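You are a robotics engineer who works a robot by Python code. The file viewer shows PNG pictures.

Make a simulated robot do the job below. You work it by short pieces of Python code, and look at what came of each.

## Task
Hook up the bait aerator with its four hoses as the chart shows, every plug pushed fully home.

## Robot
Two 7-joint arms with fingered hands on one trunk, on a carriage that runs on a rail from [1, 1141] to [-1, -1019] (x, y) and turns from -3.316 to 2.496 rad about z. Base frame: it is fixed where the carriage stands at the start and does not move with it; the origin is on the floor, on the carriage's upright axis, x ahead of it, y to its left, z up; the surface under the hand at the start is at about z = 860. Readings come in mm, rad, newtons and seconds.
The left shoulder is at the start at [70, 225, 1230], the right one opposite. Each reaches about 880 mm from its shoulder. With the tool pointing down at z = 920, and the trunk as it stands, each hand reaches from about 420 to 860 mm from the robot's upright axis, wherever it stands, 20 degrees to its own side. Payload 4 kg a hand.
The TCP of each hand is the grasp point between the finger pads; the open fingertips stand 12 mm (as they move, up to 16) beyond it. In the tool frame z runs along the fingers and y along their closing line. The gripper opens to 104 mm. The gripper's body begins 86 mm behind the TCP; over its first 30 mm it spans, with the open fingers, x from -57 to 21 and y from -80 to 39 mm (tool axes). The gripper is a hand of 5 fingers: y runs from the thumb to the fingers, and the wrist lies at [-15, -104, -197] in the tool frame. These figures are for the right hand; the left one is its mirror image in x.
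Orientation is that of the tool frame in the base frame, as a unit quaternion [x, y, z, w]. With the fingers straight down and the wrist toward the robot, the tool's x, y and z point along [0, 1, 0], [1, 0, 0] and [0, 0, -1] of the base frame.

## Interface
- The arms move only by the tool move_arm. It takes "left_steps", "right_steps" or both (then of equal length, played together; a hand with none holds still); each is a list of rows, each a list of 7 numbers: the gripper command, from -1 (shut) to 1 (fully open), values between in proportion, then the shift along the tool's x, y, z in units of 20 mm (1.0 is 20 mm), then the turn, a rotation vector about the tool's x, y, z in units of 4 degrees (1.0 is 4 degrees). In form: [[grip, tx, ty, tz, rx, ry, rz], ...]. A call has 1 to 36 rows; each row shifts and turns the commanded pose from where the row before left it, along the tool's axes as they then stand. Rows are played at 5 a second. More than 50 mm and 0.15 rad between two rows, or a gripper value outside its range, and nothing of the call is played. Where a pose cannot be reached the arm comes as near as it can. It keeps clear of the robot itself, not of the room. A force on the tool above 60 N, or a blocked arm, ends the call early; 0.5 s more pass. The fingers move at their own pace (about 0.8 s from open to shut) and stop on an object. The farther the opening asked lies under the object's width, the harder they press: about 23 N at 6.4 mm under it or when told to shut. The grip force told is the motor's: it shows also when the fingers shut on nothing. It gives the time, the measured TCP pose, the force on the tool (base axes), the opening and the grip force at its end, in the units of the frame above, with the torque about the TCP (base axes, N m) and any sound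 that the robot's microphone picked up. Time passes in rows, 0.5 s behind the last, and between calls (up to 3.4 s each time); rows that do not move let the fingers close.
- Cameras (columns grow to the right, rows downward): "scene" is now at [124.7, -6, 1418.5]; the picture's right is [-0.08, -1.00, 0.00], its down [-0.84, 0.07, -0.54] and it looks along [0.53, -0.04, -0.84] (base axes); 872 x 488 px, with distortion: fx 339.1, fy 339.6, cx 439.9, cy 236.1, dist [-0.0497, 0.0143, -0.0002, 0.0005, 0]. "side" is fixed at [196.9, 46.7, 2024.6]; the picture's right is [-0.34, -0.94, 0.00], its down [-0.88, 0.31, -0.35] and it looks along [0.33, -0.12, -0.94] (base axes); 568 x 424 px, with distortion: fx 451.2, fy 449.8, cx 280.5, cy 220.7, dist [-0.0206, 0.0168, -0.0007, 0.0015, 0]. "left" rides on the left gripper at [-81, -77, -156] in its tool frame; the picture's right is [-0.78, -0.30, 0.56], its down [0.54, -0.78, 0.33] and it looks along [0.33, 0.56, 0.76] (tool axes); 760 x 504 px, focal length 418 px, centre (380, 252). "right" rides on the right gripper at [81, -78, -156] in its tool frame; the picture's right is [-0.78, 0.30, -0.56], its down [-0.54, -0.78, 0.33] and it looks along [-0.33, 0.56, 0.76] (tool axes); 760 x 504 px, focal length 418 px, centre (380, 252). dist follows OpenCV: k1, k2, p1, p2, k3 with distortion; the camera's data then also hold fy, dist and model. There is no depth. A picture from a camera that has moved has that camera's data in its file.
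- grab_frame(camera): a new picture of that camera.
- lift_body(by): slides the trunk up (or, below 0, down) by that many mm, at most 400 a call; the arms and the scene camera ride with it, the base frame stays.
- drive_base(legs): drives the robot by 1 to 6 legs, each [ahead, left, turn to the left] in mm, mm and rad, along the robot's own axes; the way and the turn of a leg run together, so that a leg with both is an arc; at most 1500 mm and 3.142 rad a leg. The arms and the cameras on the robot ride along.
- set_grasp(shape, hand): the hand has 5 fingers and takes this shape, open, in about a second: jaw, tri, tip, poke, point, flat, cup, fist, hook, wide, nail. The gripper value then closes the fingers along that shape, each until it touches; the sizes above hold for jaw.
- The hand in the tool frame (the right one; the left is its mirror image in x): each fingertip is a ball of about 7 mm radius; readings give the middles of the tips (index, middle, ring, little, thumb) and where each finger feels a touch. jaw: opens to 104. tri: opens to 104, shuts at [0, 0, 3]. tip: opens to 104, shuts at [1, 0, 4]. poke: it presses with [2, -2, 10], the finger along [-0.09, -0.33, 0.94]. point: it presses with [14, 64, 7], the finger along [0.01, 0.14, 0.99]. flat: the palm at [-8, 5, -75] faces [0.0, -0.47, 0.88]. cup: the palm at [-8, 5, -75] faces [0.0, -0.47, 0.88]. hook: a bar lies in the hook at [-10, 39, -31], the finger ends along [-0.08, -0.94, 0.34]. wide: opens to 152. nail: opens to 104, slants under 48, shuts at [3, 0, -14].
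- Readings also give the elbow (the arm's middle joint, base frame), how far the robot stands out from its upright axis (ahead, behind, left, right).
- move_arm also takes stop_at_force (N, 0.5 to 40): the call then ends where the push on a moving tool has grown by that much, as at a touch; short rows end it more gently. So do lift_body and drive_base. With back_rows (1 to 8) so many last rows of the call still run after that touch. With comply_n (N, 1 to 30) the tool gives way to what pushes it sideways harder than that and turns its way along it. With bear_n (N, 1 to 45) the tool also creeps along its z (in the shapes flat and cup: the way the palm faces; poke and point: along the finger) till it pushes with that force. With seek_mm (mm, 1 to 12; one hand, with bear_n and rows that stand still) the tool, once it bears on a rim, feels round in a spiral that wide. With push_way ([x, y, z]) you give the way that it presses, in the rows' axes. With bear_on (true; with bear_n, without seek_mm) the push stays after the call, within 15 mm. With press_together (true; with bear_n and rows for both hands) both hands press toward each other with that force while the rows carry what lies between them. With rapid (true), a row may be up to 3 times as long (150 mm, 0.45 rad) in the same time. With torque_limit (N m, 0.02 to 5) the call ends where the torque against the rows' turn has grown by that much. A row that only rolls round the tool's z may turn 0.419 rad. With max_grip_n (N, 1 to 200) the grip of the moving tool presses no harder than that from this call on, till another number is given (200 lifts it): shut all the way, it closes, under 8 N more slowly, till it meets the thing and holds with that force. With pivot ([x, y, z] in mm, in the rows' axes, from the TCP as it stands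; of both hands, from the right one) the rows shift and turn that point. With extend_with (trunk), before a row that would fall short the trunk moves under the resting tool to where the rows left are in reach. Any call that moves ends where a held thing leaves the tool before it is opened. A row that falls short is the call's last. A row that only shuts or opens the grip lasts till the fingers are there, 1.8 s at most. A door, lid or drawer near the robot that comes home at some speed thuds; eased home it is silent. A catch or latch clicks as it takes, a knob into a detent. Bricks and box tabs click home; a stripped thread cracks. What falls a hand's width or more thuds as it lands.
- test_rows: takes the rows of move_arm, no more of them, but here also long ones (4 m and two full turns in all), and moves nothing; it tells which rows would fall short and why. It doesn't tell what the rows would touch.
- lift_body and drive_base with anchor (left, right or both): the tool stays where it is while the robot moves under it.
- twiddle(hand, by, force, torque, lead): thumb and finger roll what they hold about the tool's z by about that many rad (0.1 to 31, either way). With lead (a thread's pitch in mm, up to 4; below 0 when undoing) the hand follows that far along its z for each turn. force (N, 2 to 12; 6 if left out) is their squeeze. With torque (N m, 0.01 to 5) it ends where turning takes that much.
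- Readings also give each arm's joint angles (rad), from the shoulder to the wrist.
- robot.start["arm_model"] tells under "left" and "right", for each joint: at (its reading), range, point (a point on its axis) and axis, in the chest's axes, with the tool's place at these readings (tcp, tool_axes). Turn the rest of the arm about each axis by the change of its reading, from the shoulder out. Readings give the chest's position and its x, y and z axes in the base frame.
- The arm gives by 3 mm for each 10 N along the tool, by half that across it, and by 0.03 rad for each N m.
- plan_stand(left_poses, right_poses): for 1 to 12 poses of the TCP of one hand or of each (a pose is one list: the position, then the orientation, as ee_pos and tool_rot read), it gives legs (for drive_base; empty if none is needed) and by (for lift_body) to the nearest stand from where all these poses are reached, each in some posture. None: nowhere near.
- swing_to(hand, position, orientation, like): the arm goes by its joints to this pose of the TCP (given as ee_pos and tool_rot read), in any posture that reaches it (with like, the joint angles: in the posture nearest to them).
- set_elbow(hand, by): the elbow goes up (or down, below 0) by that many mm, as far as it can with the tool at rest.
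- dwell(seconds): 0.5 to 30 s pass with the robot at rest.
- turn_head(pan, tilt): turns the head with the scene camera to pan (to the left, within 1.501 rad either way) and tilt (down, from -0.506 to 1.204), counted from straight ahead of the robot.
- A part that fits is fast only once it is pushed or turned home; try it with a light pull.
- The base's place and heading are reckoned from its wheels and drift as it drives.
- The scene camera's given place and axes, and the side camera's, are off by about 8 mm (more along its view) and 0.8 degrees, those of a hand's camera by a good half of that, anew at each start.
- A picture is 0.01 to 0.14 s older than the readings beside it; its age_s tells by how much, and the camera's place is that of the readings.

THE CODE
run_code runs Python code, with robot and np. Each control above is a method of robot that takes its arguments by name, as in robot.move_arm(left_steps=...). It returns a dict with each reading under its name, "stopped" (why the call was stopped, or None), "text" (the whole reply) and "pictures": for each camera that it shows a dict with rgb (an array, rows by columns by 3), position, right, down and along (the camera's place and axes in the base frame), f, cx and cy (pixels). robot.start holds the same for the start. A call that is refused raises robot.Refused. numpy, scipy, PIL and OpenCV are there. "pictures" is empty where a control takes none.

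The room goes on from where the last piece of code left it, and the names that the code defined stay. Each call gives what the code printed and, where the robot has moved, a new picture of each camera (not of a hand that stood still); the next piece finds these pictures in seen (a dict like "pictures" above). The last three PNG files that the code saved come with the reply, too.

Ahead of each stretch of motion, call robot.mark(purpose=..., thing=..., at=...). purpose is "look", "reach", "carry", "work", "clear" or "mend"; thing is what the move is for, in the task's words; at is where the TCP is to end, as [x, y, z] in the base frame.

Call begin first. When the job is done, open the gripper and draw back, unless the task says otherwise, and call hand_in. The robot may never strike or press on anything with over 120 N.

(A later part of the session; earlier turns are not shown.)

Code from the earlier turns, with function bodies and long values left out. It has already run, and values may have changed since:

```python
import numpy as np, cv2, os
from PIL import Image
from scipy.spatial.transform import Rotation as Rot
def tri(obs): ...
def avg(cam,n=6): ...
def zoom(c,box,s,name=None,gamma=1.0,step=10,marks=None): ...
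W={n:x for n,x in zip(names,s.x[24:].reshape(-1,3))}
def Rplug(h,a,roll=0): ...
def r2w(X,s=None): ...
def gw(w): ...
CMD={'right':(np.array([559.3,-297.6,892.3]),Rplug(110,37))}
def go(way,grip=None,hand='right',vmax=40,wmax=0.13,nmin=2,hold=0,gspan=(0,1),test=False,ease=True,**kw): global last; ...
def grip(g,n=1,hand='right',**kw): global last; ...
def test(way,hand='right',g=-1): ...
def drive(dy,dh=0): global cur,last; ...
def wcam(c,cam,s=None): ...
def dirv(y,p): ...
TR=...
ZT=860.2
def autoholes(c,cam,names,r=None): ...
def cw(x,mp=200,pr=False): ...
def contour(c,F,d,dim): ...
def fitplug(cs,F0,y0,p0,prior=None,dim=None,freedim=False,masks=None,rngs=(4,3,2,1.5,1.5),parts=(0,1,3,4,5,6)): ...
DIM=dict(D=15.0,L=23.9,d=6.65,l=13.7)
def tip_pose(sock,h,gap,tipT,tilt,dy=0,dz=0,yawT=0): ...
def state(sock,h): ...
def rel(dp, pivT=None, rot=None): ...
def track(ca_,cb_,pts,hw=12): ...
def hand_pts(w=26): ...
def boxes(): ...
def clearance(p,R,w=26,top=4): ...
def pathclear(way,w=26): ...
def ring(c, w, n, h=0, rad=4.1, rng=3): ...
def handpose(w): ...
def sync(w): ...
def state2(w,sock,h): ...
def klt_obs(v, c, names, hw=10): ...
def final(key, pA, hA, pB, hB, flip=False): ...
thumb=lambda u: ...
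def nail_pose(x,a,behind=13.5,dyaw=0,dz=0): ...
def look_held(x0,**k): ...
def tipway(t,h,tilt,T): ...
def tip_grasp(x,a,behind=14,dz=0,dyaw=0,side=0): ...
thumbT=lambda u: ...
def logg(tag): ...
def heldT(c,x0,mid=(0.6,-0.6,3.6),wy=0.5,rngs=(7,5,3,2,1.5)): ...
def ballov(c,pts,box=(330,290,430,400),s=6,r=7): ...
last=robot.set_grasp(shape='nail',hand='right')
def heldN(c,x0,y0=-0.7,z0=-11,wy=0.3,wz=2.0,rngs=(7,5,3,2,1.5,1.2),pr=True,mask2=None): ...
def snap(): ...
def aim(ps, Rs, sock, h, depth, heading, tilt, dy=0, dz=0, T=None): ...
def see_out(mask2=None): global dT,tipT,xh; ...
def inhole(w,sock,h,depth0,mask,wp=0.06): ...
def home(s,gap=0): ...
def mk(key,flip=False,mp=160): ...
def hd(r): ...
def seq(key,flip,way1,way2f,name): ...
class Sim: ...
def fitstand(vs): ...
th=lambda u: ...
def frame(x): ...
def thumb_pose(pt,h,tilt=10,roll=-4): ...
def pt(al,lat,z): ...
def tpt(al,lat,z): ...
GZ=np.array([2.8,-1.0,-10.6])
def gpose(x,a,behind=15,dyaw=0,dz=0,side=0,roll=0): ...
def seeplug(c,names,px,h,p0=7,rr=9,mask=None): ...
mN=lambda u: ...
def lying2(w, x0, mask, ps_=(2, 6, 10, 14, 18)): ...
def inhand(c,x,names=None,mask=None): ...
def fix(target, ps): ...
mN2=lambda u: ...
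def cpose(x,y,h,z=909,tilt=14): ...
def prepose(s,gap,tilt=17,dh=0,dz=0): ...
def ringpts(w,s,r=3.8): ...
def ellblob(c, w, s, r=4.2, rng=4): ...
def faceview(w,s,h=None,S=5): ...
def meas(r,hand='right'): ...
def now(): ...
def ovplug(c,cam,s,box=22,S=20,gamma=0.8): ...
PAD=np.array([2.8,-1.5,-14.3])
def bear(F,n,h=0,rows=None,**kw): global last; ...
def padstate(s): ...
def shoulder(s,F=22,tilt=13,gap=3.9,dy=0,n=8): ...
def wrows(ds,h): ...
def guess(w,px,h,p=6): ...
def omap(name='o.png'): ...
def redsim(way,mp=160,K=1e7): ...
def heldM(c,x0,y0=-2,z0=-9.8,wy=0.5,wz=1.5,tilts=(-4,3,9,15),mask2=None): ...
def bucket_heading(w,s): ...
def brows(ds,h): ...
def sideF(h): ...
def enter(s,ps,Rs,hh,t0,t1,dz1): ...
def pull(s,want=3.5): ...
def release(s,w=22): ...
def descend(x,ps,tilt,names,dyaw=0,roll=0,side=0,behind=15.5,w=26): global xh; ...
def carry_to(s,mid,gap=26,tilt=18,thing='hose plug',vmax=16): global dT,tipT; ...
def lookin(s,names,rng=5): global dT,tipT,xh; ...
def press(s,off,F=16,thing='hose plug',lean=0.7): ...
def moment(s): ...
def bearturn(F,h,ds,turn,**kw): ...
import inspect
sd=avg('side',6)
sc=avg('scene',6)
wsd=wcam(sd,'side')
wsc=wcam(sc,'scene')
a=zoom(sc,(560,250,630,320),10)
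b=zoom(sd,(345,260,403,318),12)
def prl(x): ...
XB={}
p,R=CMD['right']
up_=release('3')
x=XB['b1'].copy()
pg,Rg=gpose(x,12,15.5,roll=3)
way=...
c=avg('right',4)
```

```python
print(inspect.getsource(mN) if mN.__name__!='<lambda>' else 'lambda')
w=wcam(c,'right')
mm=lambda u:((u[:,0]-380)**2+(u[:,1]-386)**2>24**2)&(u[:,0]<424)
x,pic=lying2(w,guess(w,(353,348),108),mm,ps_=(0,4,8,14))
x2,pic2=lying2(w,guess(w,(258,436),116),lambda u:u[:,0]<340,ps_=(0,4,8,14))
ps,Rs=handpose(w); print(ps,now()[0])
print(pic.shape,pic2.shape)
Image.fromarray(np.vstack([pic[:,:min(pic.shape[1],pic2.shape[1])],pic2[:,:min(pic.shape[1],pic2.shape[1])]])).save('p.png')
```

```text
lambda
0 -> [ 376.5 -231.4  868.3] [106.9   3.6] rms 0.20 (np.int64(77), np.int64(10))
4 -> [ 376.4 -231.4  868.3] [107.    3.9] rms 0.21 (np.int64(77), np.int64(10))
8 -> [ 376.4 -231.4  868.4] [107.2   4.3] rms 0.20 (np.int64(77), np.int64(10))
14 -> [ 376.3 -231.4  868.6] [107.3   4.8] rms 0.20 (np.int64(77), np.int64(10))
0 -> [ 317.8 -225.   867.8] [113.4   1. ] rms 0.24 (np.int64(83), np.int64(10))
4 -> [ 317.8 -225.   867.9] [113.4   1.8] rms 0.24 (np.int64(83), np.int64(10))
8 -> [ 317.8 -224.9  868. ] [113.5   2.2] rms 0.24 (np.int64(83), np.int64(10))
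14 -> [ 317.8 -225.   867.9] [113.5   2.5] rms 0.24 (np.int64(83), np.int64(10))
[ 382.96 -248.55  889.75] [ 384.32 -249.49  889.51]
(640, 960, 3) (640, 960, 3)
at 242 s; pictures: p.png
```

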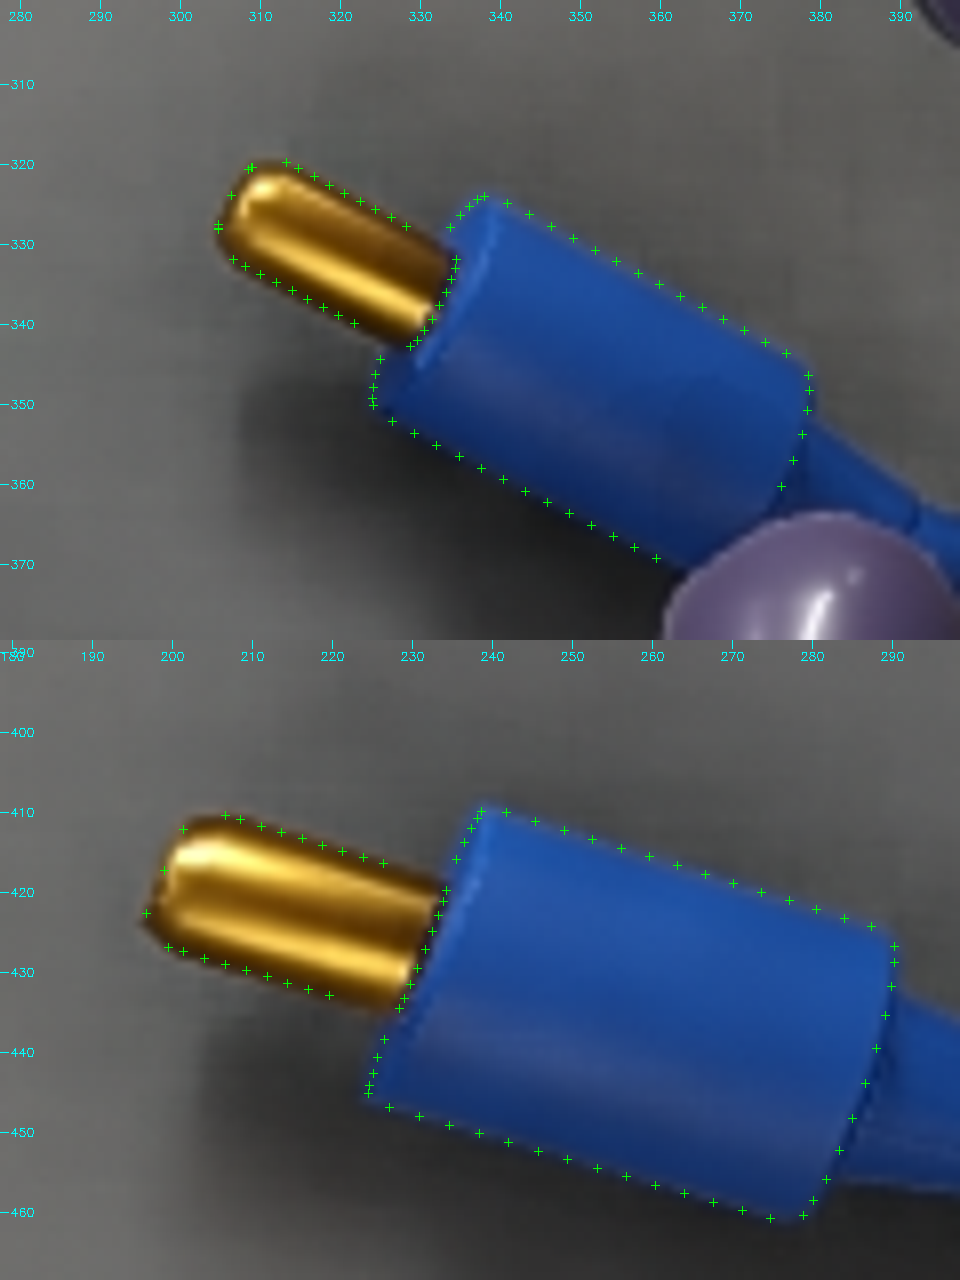

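```python
def plugpts(x,hose=60):
    d=dirv(*x[3:5]); L=[np.r_[x[:3]+t*d,3.3] for t in np.arange(0,14,2)]+[np.r_[x[:3]-t*d,7.5] for t in np.arange(4,22,2)]+[np.r_[x[:3]-t*d,4.5] for t in np.arange(24,34,2)]+[np.r_[x[:3]-t*d,3] for t in np.arange(34,34+hose,2)]
    return np.array(L)
def gapto(p,R,P,w=26):
    H=hand_pts(w); X=r2w(H[:,:3]@R.T+p); D=np.linalg.norm(X[:,None]-P[None,:,:3],axis=2)-H[:,3:4]-P[None,:,3]; i,j=np.unravel_index(D.argmin(),D.shape); return D.min().round(1),H[i,:3].round(0),P[j].round(0),(X[:,2]-H[:,3]).min().round(1)
for roll in (0,2,4):
    print(roll,gapto(*gpose(x,12,15.5,roll=roll,dz=-1),plugpts(x2)))
ps=(2*ps+now()[0])/3
robot.mark(purpose='reach',thing='blue hose plug',at=gpose(x,12,15.5)[0].round(0).tolist())
ok,xg,pic=descend(x,ps,12,[],0,2,0)
print(ok); Image.fromarray(pic).save('p.png')
```

```text
0 (np.float64(-1.0), array([  0., -42., -20.]), array([ 335., -265.,  867.,    3.]), np.float64(862.1))
2 (np.float64(0.2), array([  0., -42., -20.]), array([ 335., -265.,  867.,    3.]), np.float64(861.9))
4 (np.float64(1.5), array([  0., -42., -20.]), array([ 335., -265.,  867.,    3.]), np.float64(861.0))
min clearance (('LEE', (np.float64(229.8), [2.0, 52.0, -39.0])), array([ 384., -249.,  884.]))
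229.8
t 243.7 stopped None | pos [ 380.7 -247.9  854.6] | F [0.2, 0.1, 0.9] T [-0.01, 0.02, -0.01] | w 25.7 gf 0.1 | q [1.176, 1.503, -1.848, 2.222, 0.756, -0.473, 0.874] elb [105.9, -522.2, 1209.2] base [0.3, 38.3, -0.007] chest [0.1, 39.1, 1231.2]
   >> right joints allow a turn about the tool's z of: [2.269, 0.0]
   meas [ 381.5 -247.5  853.7] err [-0.5 -0.6 -0.8] [-0.18  0.02  0.09]
4.801260540787595 -> [ 377.3 -232.8  869.5] [107.7   4.9] rms 0.25 (np.int64(78), np.int64(10))
behind 15.2 axis at pads [  2.8  -0.5 -13.9] dir [-0.5  6.9] hand [ 381.9 -247.1  854. ] [ 381.7 -247.5  853.7]
False
at 244 s; pictures: scene, right, side, p.png
```

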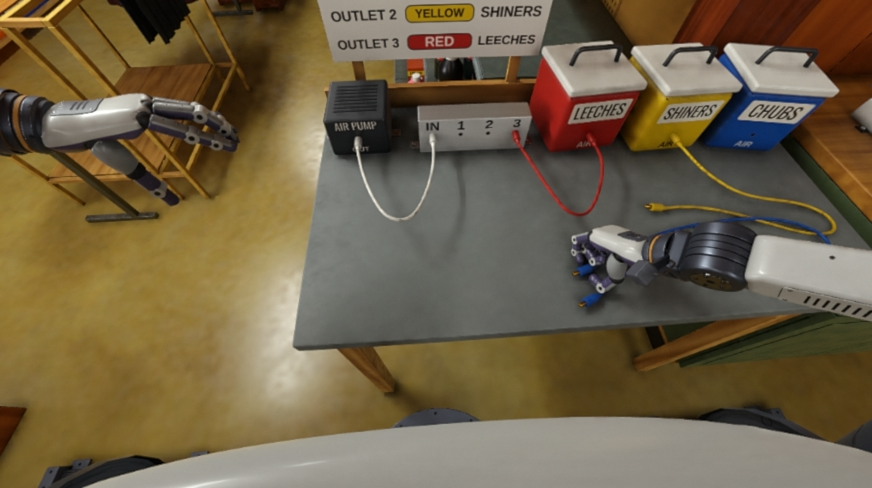

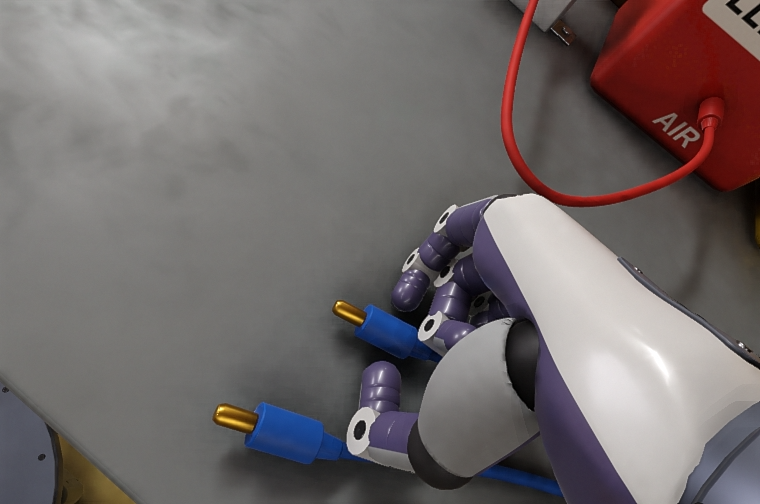

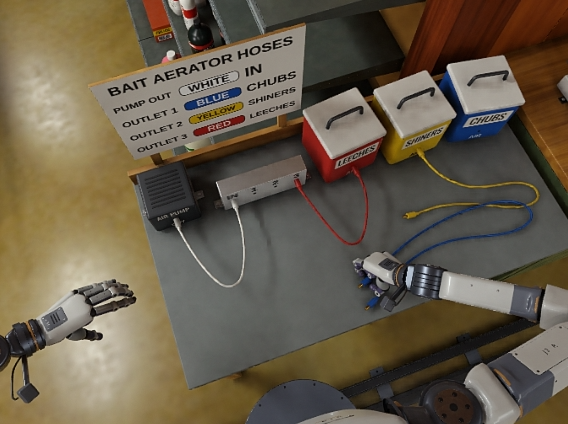

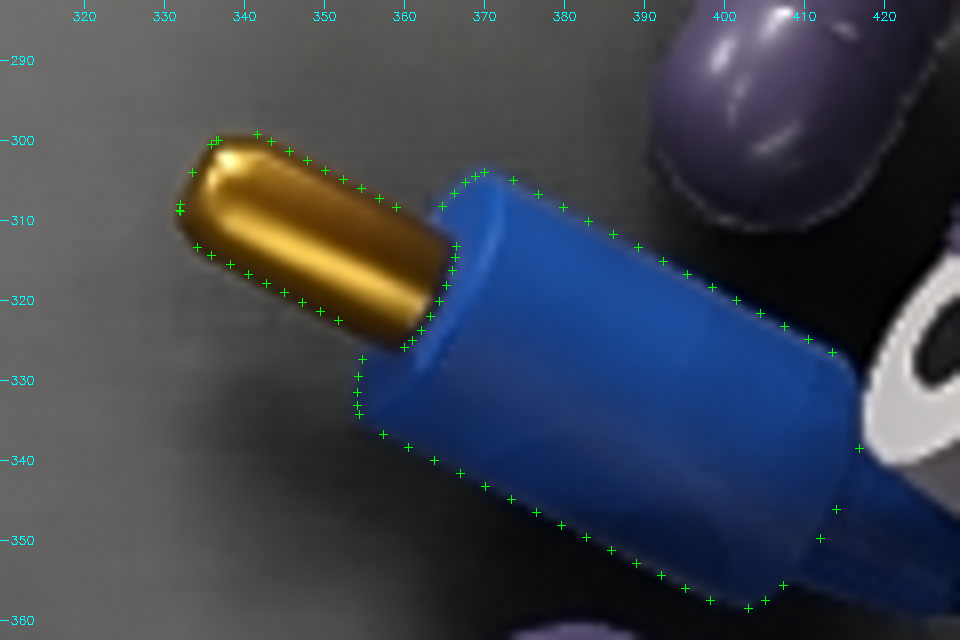

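```python
p,R=CMD['right']
go([(p+[0,0,2.6],R)],grip=gw(22),nmin=2,hold=1)
c=avg('right',2); wv=wcam(c,'right'); xg,pic=lying2(wv,xg,mN2,ps_=(np.degrees(xg[4]),)); p_,R_=handpose(wv)
d_=dirv(*xg[3:5]); F=R_.T@(xg[:3]-p_); dd=R_.T@d_; s_=(F[0]-2.8)/dd[0]; a=F-s_*dd; xh=np.r_[F,np.arctan2(dd[1],dd[0]),np.arcsin(dd[2])]
print('behind %.1f'%s_,'axis at pads',a.round(1),'dir',np.degrees(xh[3:5]).round(1),'hand',p_.round(1),now()[0].round(1))
if abs(a[2]+11)<1.0:
    grip(-1,3,max_grip_n=10); logg('b1 grip')
```

```text
t 244.8 stopped None | pos [ 380.9 -246.8  857.3] | F [-0.9, -0.1, -0.2] T [0.04, -0.03, 0.01] | w 21.9 gf 0.0 | q [1.182, 1.506, -1.845, 2.225, 0.768, -0.476, 0.866] elb [105.9, -523.7, 1210.4] base [0.3, 38.3, -0.007] chest [0.1, 39.2, 1231.1]
   >> right joints allow a turn about the tool's z of: [2.269, 0.0]
   meas [ 381.9 -246.6  856.5] err [-0.1  0.3 -0.5] [-0.13  0.05  0.  ]
4.9057768462137235 -> [ 377.4 -232.   870. ] [107.8   5.7] rms 0.27 (np.int64(78), np.int64(10))
behind 14.9 axis at pads [  2.8  -0.6 -11.4] dir [-0.6  6.2] hand [ 382.2 -246.5  856.8] [ 382.1 -246.6  856.5]
t 246.6 stopped None | pos [ 380.9 -246.7  857.3] | F [-0.4, -0.2, 0.3] T [0.02, -0.02, 0.0] | w 8.6 gf 9.6 | q [1.182, 1.506, -1.845, 2.225, 0.768, -0.476, 0.864] elb [105.9, -523.7, 1210.4] base [0.3, 38.3, -0.007] chest [0.1, 39.2, 1231.2]
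   >> left_mean force: [0.04, -0.14, -0.03]
   >> right_mean force: [-0.01, 0.07, 0.09]
   >> right_touch: [[0.1, 6.2, -8.6], -, -, -, [1.3, -7.6, -10.3]]
   >> right joints allow a turn about the tool's z of: [2.269, 0.0]
   tips [3.2, 10.7, -12.8] [2.8, -14.0, -15.7]
   tips [  3.2  10.7 -12.8] [  2.8 -14.  -15.7] touch [[0.1, 6.2, -8.6], [1.3, -7.6, -10.3]]
at 247 s; pictures: scene, right, side
```

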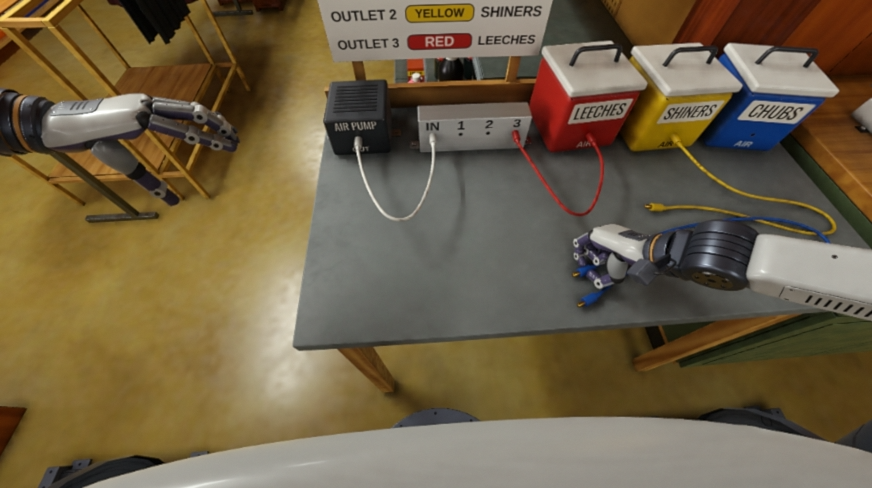

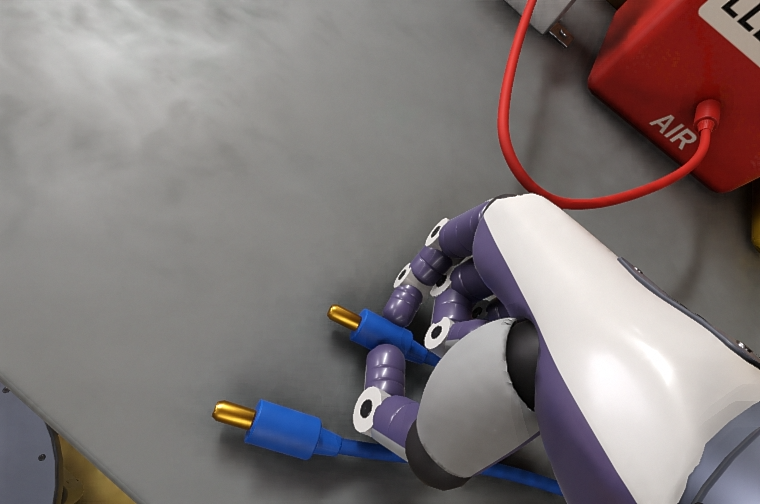

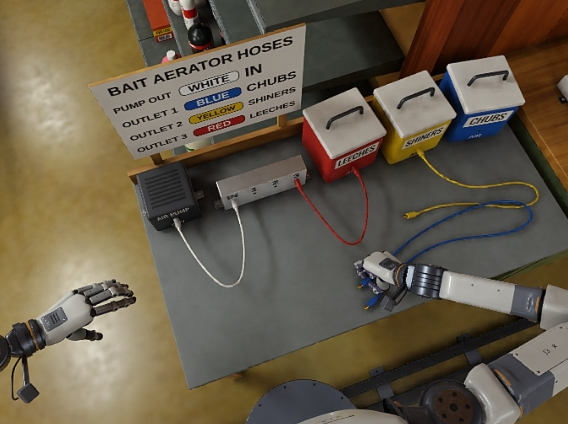

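```python
sd,sc=omap('o.png')
for k in TR: print(k,np.array(TR[k]).round(0).tolist())
```

```text
w [[562.0, -295.0], [565.0, -313.0], [580.0, -340.0], [599.0, -373.0], [618.0, -407.0], [631.0, -440.0], [637.0, -473.0], [636.0, -500.0], [628.0, -514.0], [615.0, -515.0], [599.0, -500.0], [585.0, -467.0], [573.0, -427.0], [563.0, -387.0], [549.0, -347.0], [535.0, -313.0], [530.0, -295.0]]
y [[439.0, -199.0], [451.0, -220.0], [481.0, -260.0], [515.0, -307.0], [542.0, -353.0], [577.0, -400.0], [604.0, -440.0], [619.0, -473.0], [623.0, -500.0], [615.0, -522.0], [597.0, -531.0], [573.0, -525.0], [548.0, -500.0], [526.0, -460.0], [509.0, -407.0], [492.0, -353.0], [470.0, -307.0], [442.0, -267.0], [417.0, -240.0], [405.0, -221.0]]
b [[360.0, -219.0], [370.0, -243.0], [405.0, -293.0], [437.0, -347.0], [469.0, -407.0], [496.0, -467.0], [522.0, -527.0], [544.0, -587.0], [556.0, -633.0], [559.0, -667.0], [551.0, -697.0], [530.0, -713.0], [502.0, -707.0], [477.0, -680.0], [459.0, -640.0], [448.0, -587.0], [439.0, -520.0], [428.0, -453.0], [409.0, -393.0], [383.0, -340.0], [352.0, -293.0], [331.0, -260.0], [322.0, -237.0]]
r [[369.0, 161.0], [358.0, 143.0], [337.0, 107.0], [317.0, 60.0], [297.0, 20.0], [277.0, -3.0], [253.0, -14.0], [233.0, -8.0], [226.0, 10.0], [233.0, 33.0], [250.0, 57.0], [275.0, 83.0], [301.0, 113.0], [319.0, 140.0], [329.0, 170.0], [338.0, 190.0]]
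wnow [[417.0, 4.0], [432.0, -13.0], [473.0, -47.0], [513.0, -80.0], [543.0, -113.0], [559.0, -140.0], [557.0, -163.0], [537.0, -176.0], [507.0, -170.0], [477.0, -147.0], [450.0, -113.0], [423.0, -83.0], [397.0, -65.0], [370.0, -55.0], [355.0, -49.0]]
at 247 s; pictures: o.png
```

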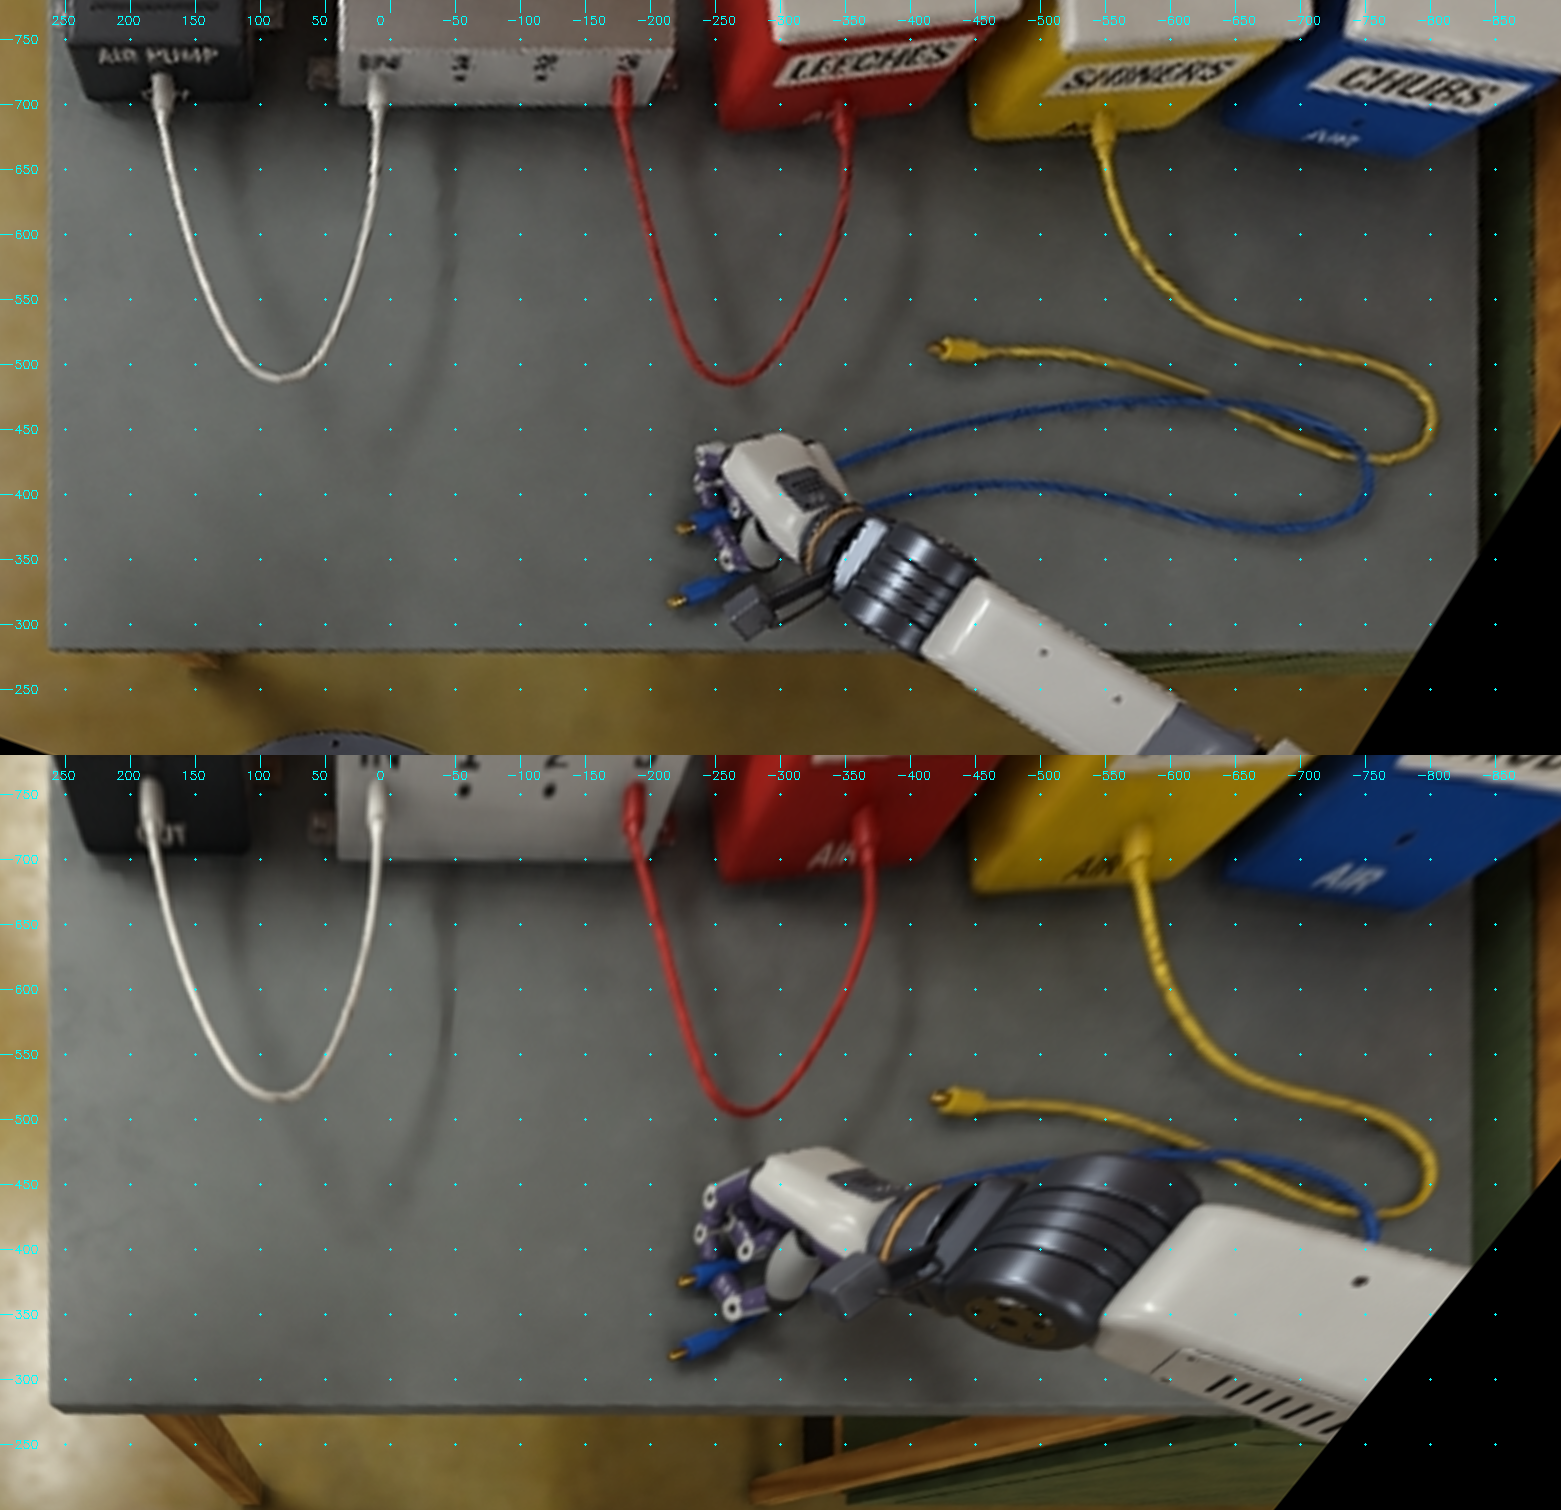

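```python
bnow=np.array([[381,-243],[389,-268],[407,-310],[425,-350],[440,-395],[455,-455],[466,-530],[472,-600],[468,-660],[456,-710],[435,-745],[408,-753],[385,-738],[373,-690],[377,-640],[394,-570],[407,-490],[404,-430],[388,-370],[360,-310],[335,-262],[323,-236]],float)
yn=np.array([[663,-525],[620,-532],[575,-560],[535,-605],[514,-665],[503,-735],[490,-780],[460,-801],[432,-787],[427,-745],[440,-700],[466,-645],[492,-585],[507,-520],[512,-440]],float)
rn=np.array([[673,-333],[620,-338],[560,-322],[505,-295],[478,-255],[500,-220],[560,-195],[630,-176],[688,-169]],float)
def mk(K=1e7,mp=160):
    s=Sim({'b':bnow,'y':yn},K=K,mp=mp); p,t=s.end('y',0); s.R['y'].fix[0]=(p.copy(),t); s.R['y'].free[0]=140; return s
import time
opts={'A':[(420,-260,80),(500,-450,40),(590,-640,0),home('CHU',40),home('CHU')],
 'B':[(430,-275,70),(430,-460,70),(520,-560,30),(590,-660,0),home('CHU',40),home('CHU')],
 'C':[(420,-270,80),(470,-360,50),(470,-545,50),(560,-640,10),home('CHU',40),home('CHU')],
 'D':[(420,-270,80),(480,-360,45),(540,-440,20),(540,-625,20),home('CHU',40),home('CHU')]}
ims=[]; SS={}
t0=time.time()
for k,o in opts.items():
    s=mk().carry('b',0,o); SS[k]=s; ims.append(s.pic()); print(k,time.time()-t0)
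Image.fromarray(np.vstack([np.hstack(ims[:2]),np.hstack(ims[2:])])).save('p.png')
```

```text
b 0 max bend 6.6 end 2.0 {'b2': [373.0, -404.0, 70.0], 'y2': [517.0, -437.0, 74.0]}
A 4.463918924331665
b 0 max bend 6.9 end 2.7 {'b2': [374.0, -434.0, 71.0], 'y2': [517.0, -437.0, 73.0]}
B 8.696399211883545
b 0 max bend 6.8 end 2.6 {'b2': [371.0, -435.0, 67.0], 'y2': [516.0, -437.0, 76.0]}
C 11.908259630203247
b 0 max bend 6.7 end 1.7 {'b2': [375.0, -396.0, 63.0], 'y2': [515.0, -439.0, 76.0]}
D 14.90266466140747
at 247 s; pictures: p.png
```

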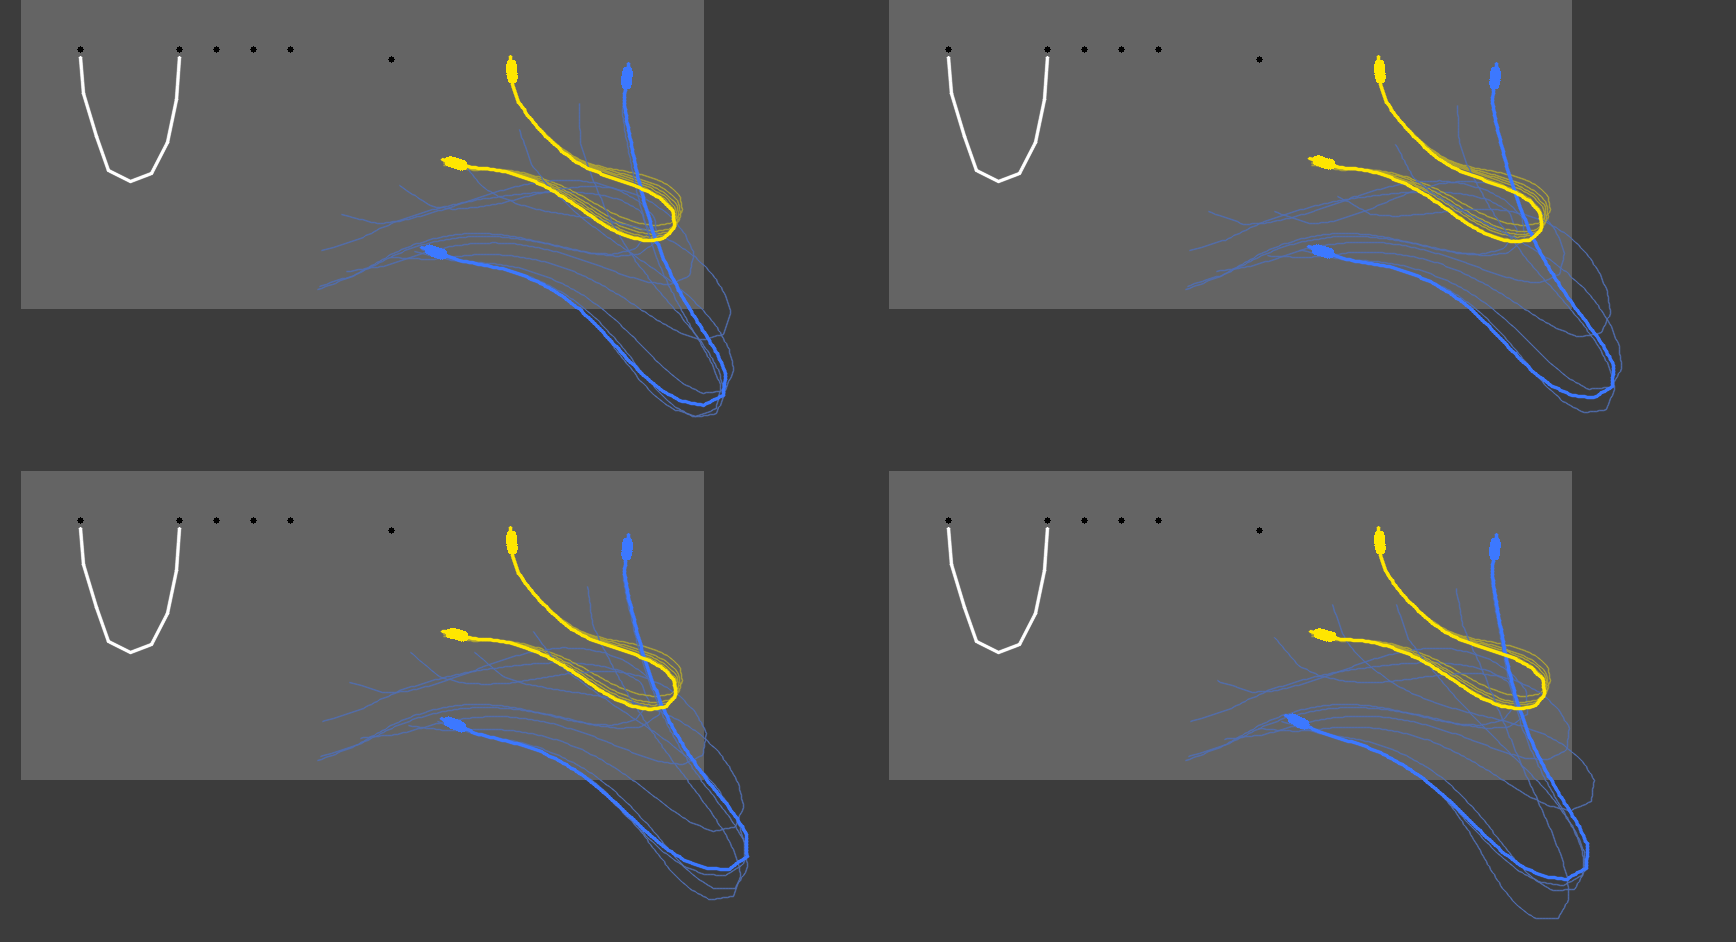

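```python
p,R=CMD['right']
way=[(p+[0,0,12],R),cpose(400,-258,96,903,13),cpose(425,-295,75,917,14),cpose(470,-368,50,918,14)]
robot.mark(purpose='carry',thing='blue hose plug to CHUBS',at=way[-1][0].round(0).tolist())
r=go(way,vmax=18,wmax=0.1); logg('b1 lifted')
```

```text
t 249.7 stopped None | pos [ 468.7 -371.3  906.6] | F [0.0, -1.1, -0.2] T [0.0, -0.01, 0.02] | w 8.2 gf 10.3 | q [1.223, 1.513, -1.684, 2.143, 0.555, -0.976, 1.82] elb [106.7, -525.1, 1217.1] base [0.3, 38.3, -0.007] chest [0.2, 39.2, 1231.1]
   >> right_touch: [[-0.3, 5.4, -9.0], -, -, -, [0.6, -8.2, -9.6]]
   >> right joints allow a turn about the tool's z of: [1.745, -0.698]
   meas [ 469.3 -372.   906.1] err [ 1.  -0.5 -0.6] [-0.2   0.02 -0.14]
   tips [  3.2  10.7 -12.8] [  2.8 -14.  -15.7] touch [[-0.3, 5.4, -9.0], [0.6, -8.2, -9.6]]
at 250 s; pictures: scene, right, side
```

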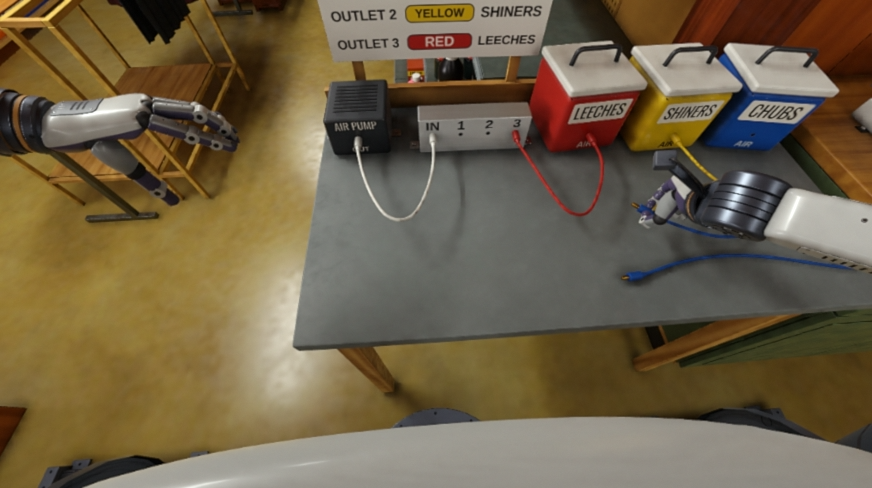

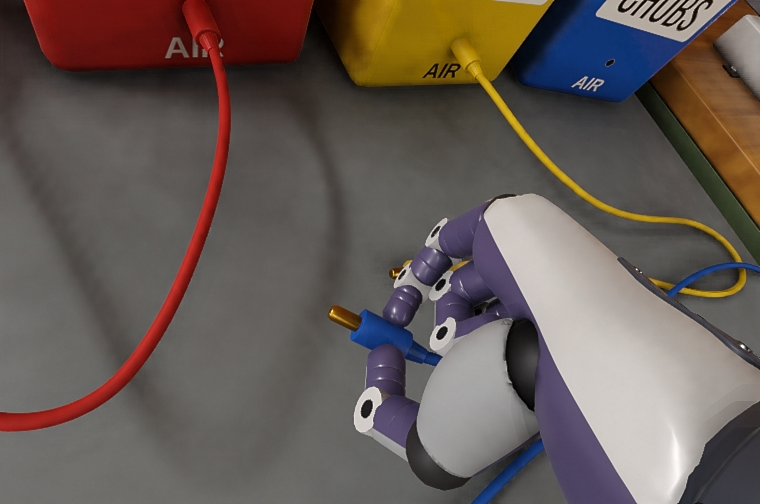

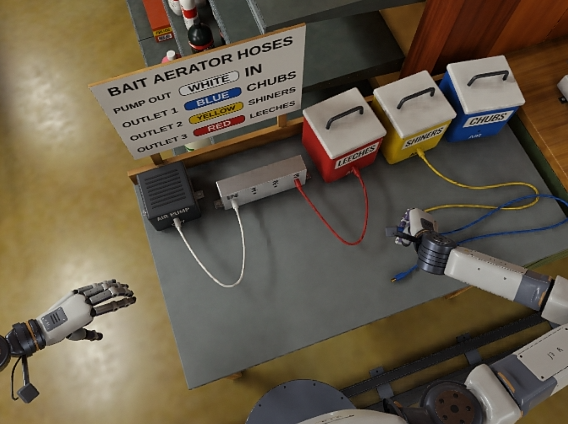

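```python
cA1=avg('right',3); wA1=wcam(cA1,'right')
robot.mark(purpose='carry',thing='blue hose plug to CHUBS',at=(CMD['right'][0]+[0,-185,0]).round(0).tolist())
hb=last['robot x, y, heading']
drive(-185); logg('b1 driven'); print(hb,last['robot x, y, heading'])
```

```text
t 251.7 stopped None | pos [ 466.8 -558.3  905.5] | F [0.2, 0.6, -0.4] T [0.03, -0.03, 0.0] | w 8.2 gf 9.5 | q [1.223, 1.513, -1.684, 2.145, 0.553, -0.976, 1.822] elb [105.7, -711.7, 1216.1] base [-1.0, -145.4, -0.002] chest [-0.6, -146.2, 1230.8]
   >> right_touch: [[2.2, 6.3, -10.0], -, -, -, [0.6, -8.4, -11.4]]
cmd [ 467.52 -556.88  906.68] meas [ 467.6  -557.48  905.22]
   tips [  4.1   9.8 -13.4] [  2.8 -14.  -15.7] touch [[2.2, 6.3, -10.0], [0.6, -8.4, -11.4]]
[0.3, 38.3, -0.007] [-1.0, -145.4, -0.002]
at 252 s; pictures: scene, right, left, side
```

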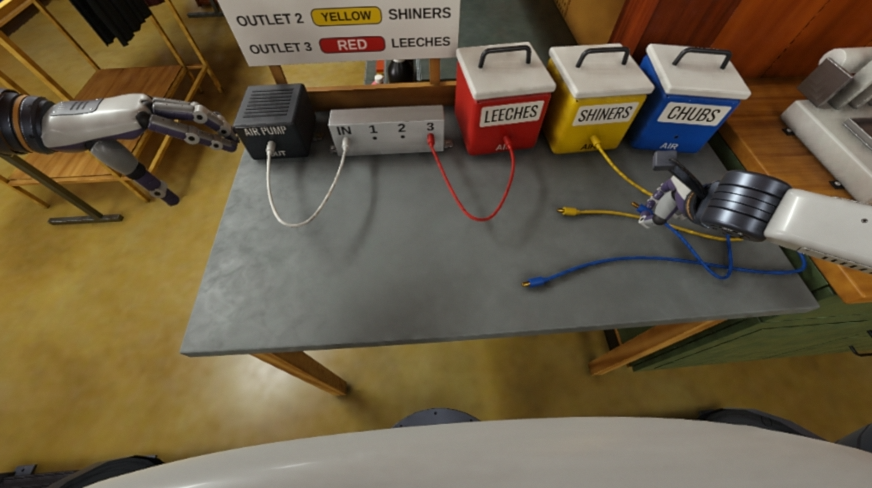

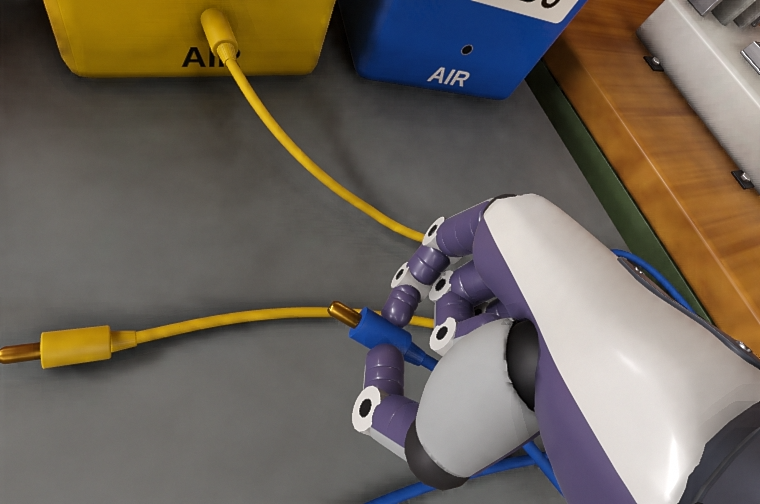

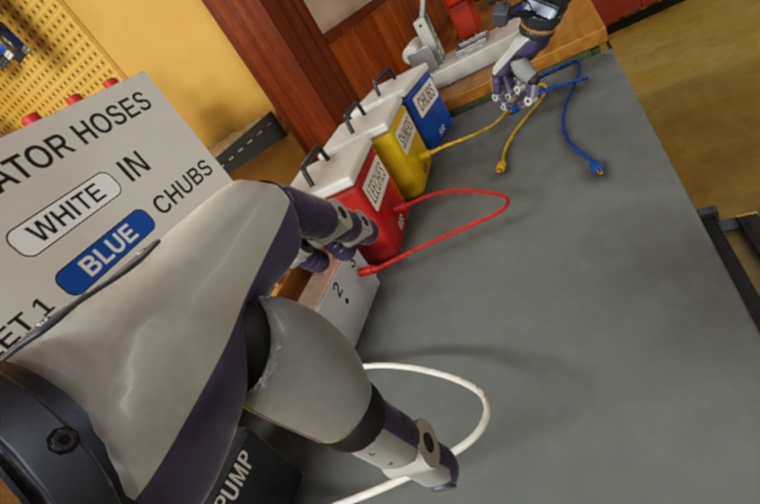

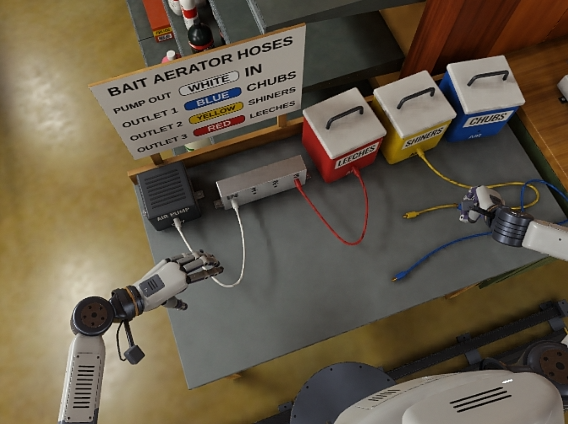

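```python
c=avg('right',4); sc=avg('scene',6); lc=avg('left',4); sd=avg('side',6)
p,R=CMD['right']; pm,Rm=meas(last); print(np.degrees(Rot.from_matrix(Rm@R.T).as_rotvec()))
o1=autoholes(c,'right',['CHU'],r=6); o2=autoholes(sc,'scene',['1','2','CHU'])
a=zoom(sc,(600,180,850,310),6); b=zoom(sd,(440,160,568,260),8); d=zoom(lc,(470,40,630,190),5)
print(a.shape,b.shape,d.shape)
Image.fromarray(a).save('p.png'); Image.fromarray(np.hstack([b[:750],d])).save('q.png')
```

```text
[-0.11  0.04 -0.1 ]
right {'CHU': [2.7, 1.2]}
scene {'1': [0.0, -0.2], '2': [0.0, -0.3], 'CHU': [0.4, 0.0]}
(780, 1500, 3) (800, 1024, 3) (750, 800, 3)
at 256 s; pictures: p.png, q.png
```

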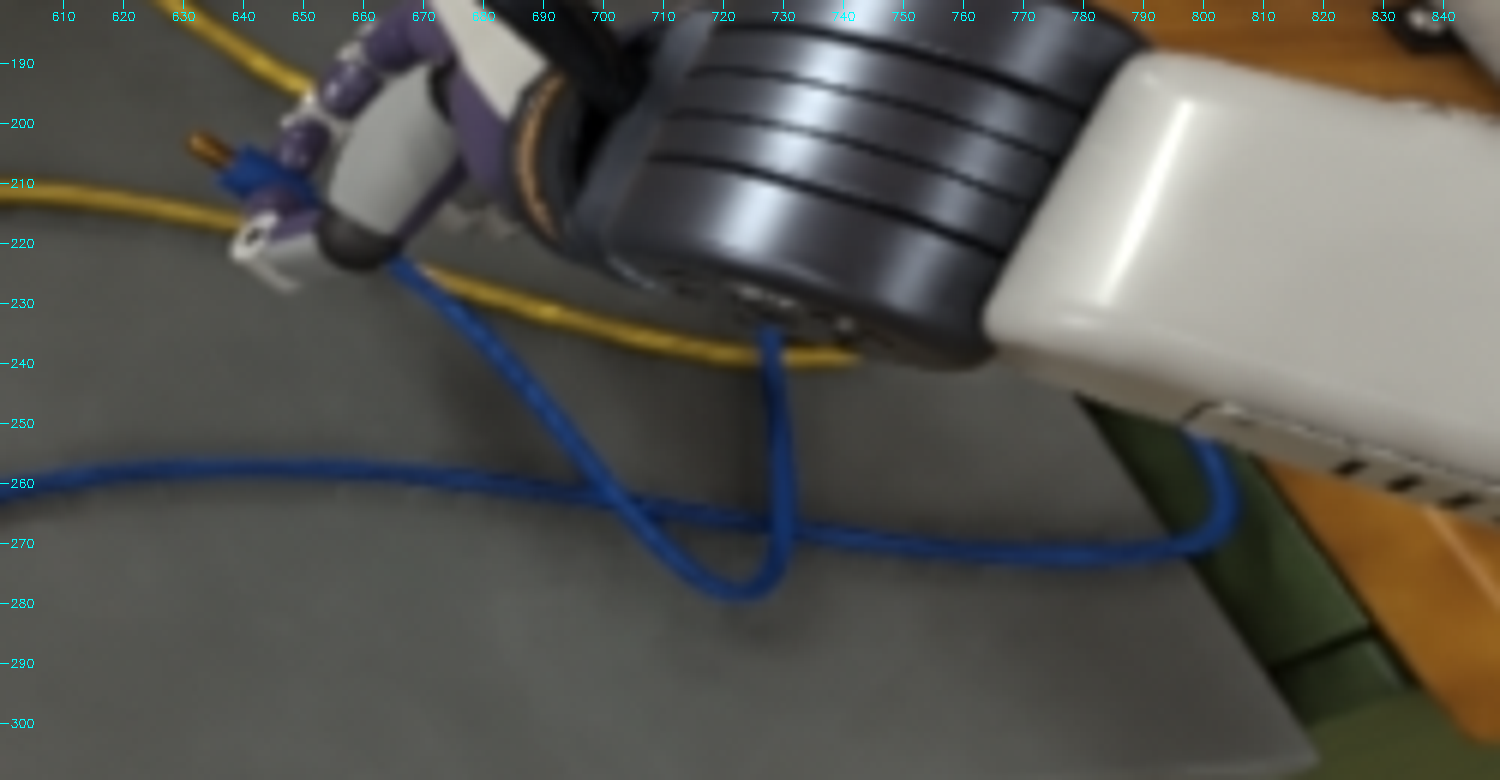

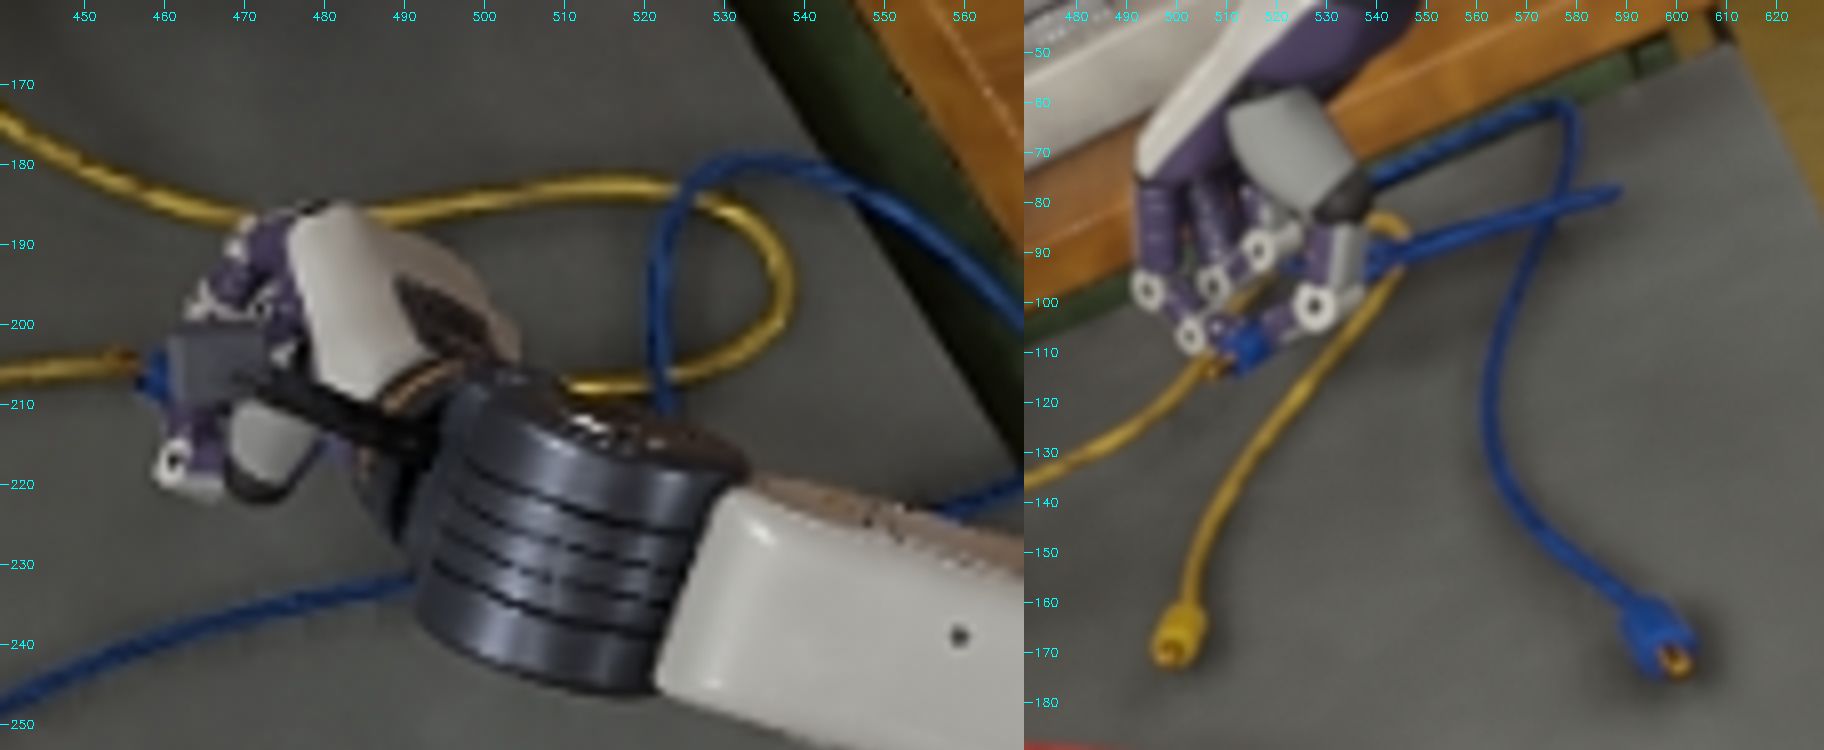

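```python
fitstand([(sc,'scene',o2),(c,'right',o1)])
w=wcam(c,'right'); u1=ellblob(c,w,'CHU',rng=5); uA=ellblob(cA1,wA1,'CHU',rng=5)
print(tri([(w,u1),(wA1,uA),(wcam(sc,'scene'),o2['CHU'])]),W['CHU'])
xh,tipT,dT,pic=heldM(c,xh)
Image.fromarray(np.vstack([pic,zoom(c,(430,25,510,75),12,marks=ringpts(w,'CHU',4.2),gamma=.8)])).save('p.png')
Image.fromarray(faceview(w,'CHU')).save('q.png')
```

```text
stand [0.78 0.   0.08] res 0.5
hole CHU [ 0.97 -0.41]
hole CHU [ 3.31 -0.84]
(array([ 662.29, -706.74,  913.55]), [0.8, 0.1, 0.9]) [ 667.15 -712.32  908.55]
  starts [(np.float64(3.9), np.float64(0.04)), (np.float64(5.2), np.float64(0.07)), (np.float64(5.2), np.float64(0.07)), (np.float64(5.5), np.float64(0.07))]
held: axis at pads [ 2.8 -1.1 -8.6] behind 15.0 yaw,tilt [1.  3.9] tip [31.5 -0.6 -6.7]
at 256 s; pictures: p.png, q.png
```

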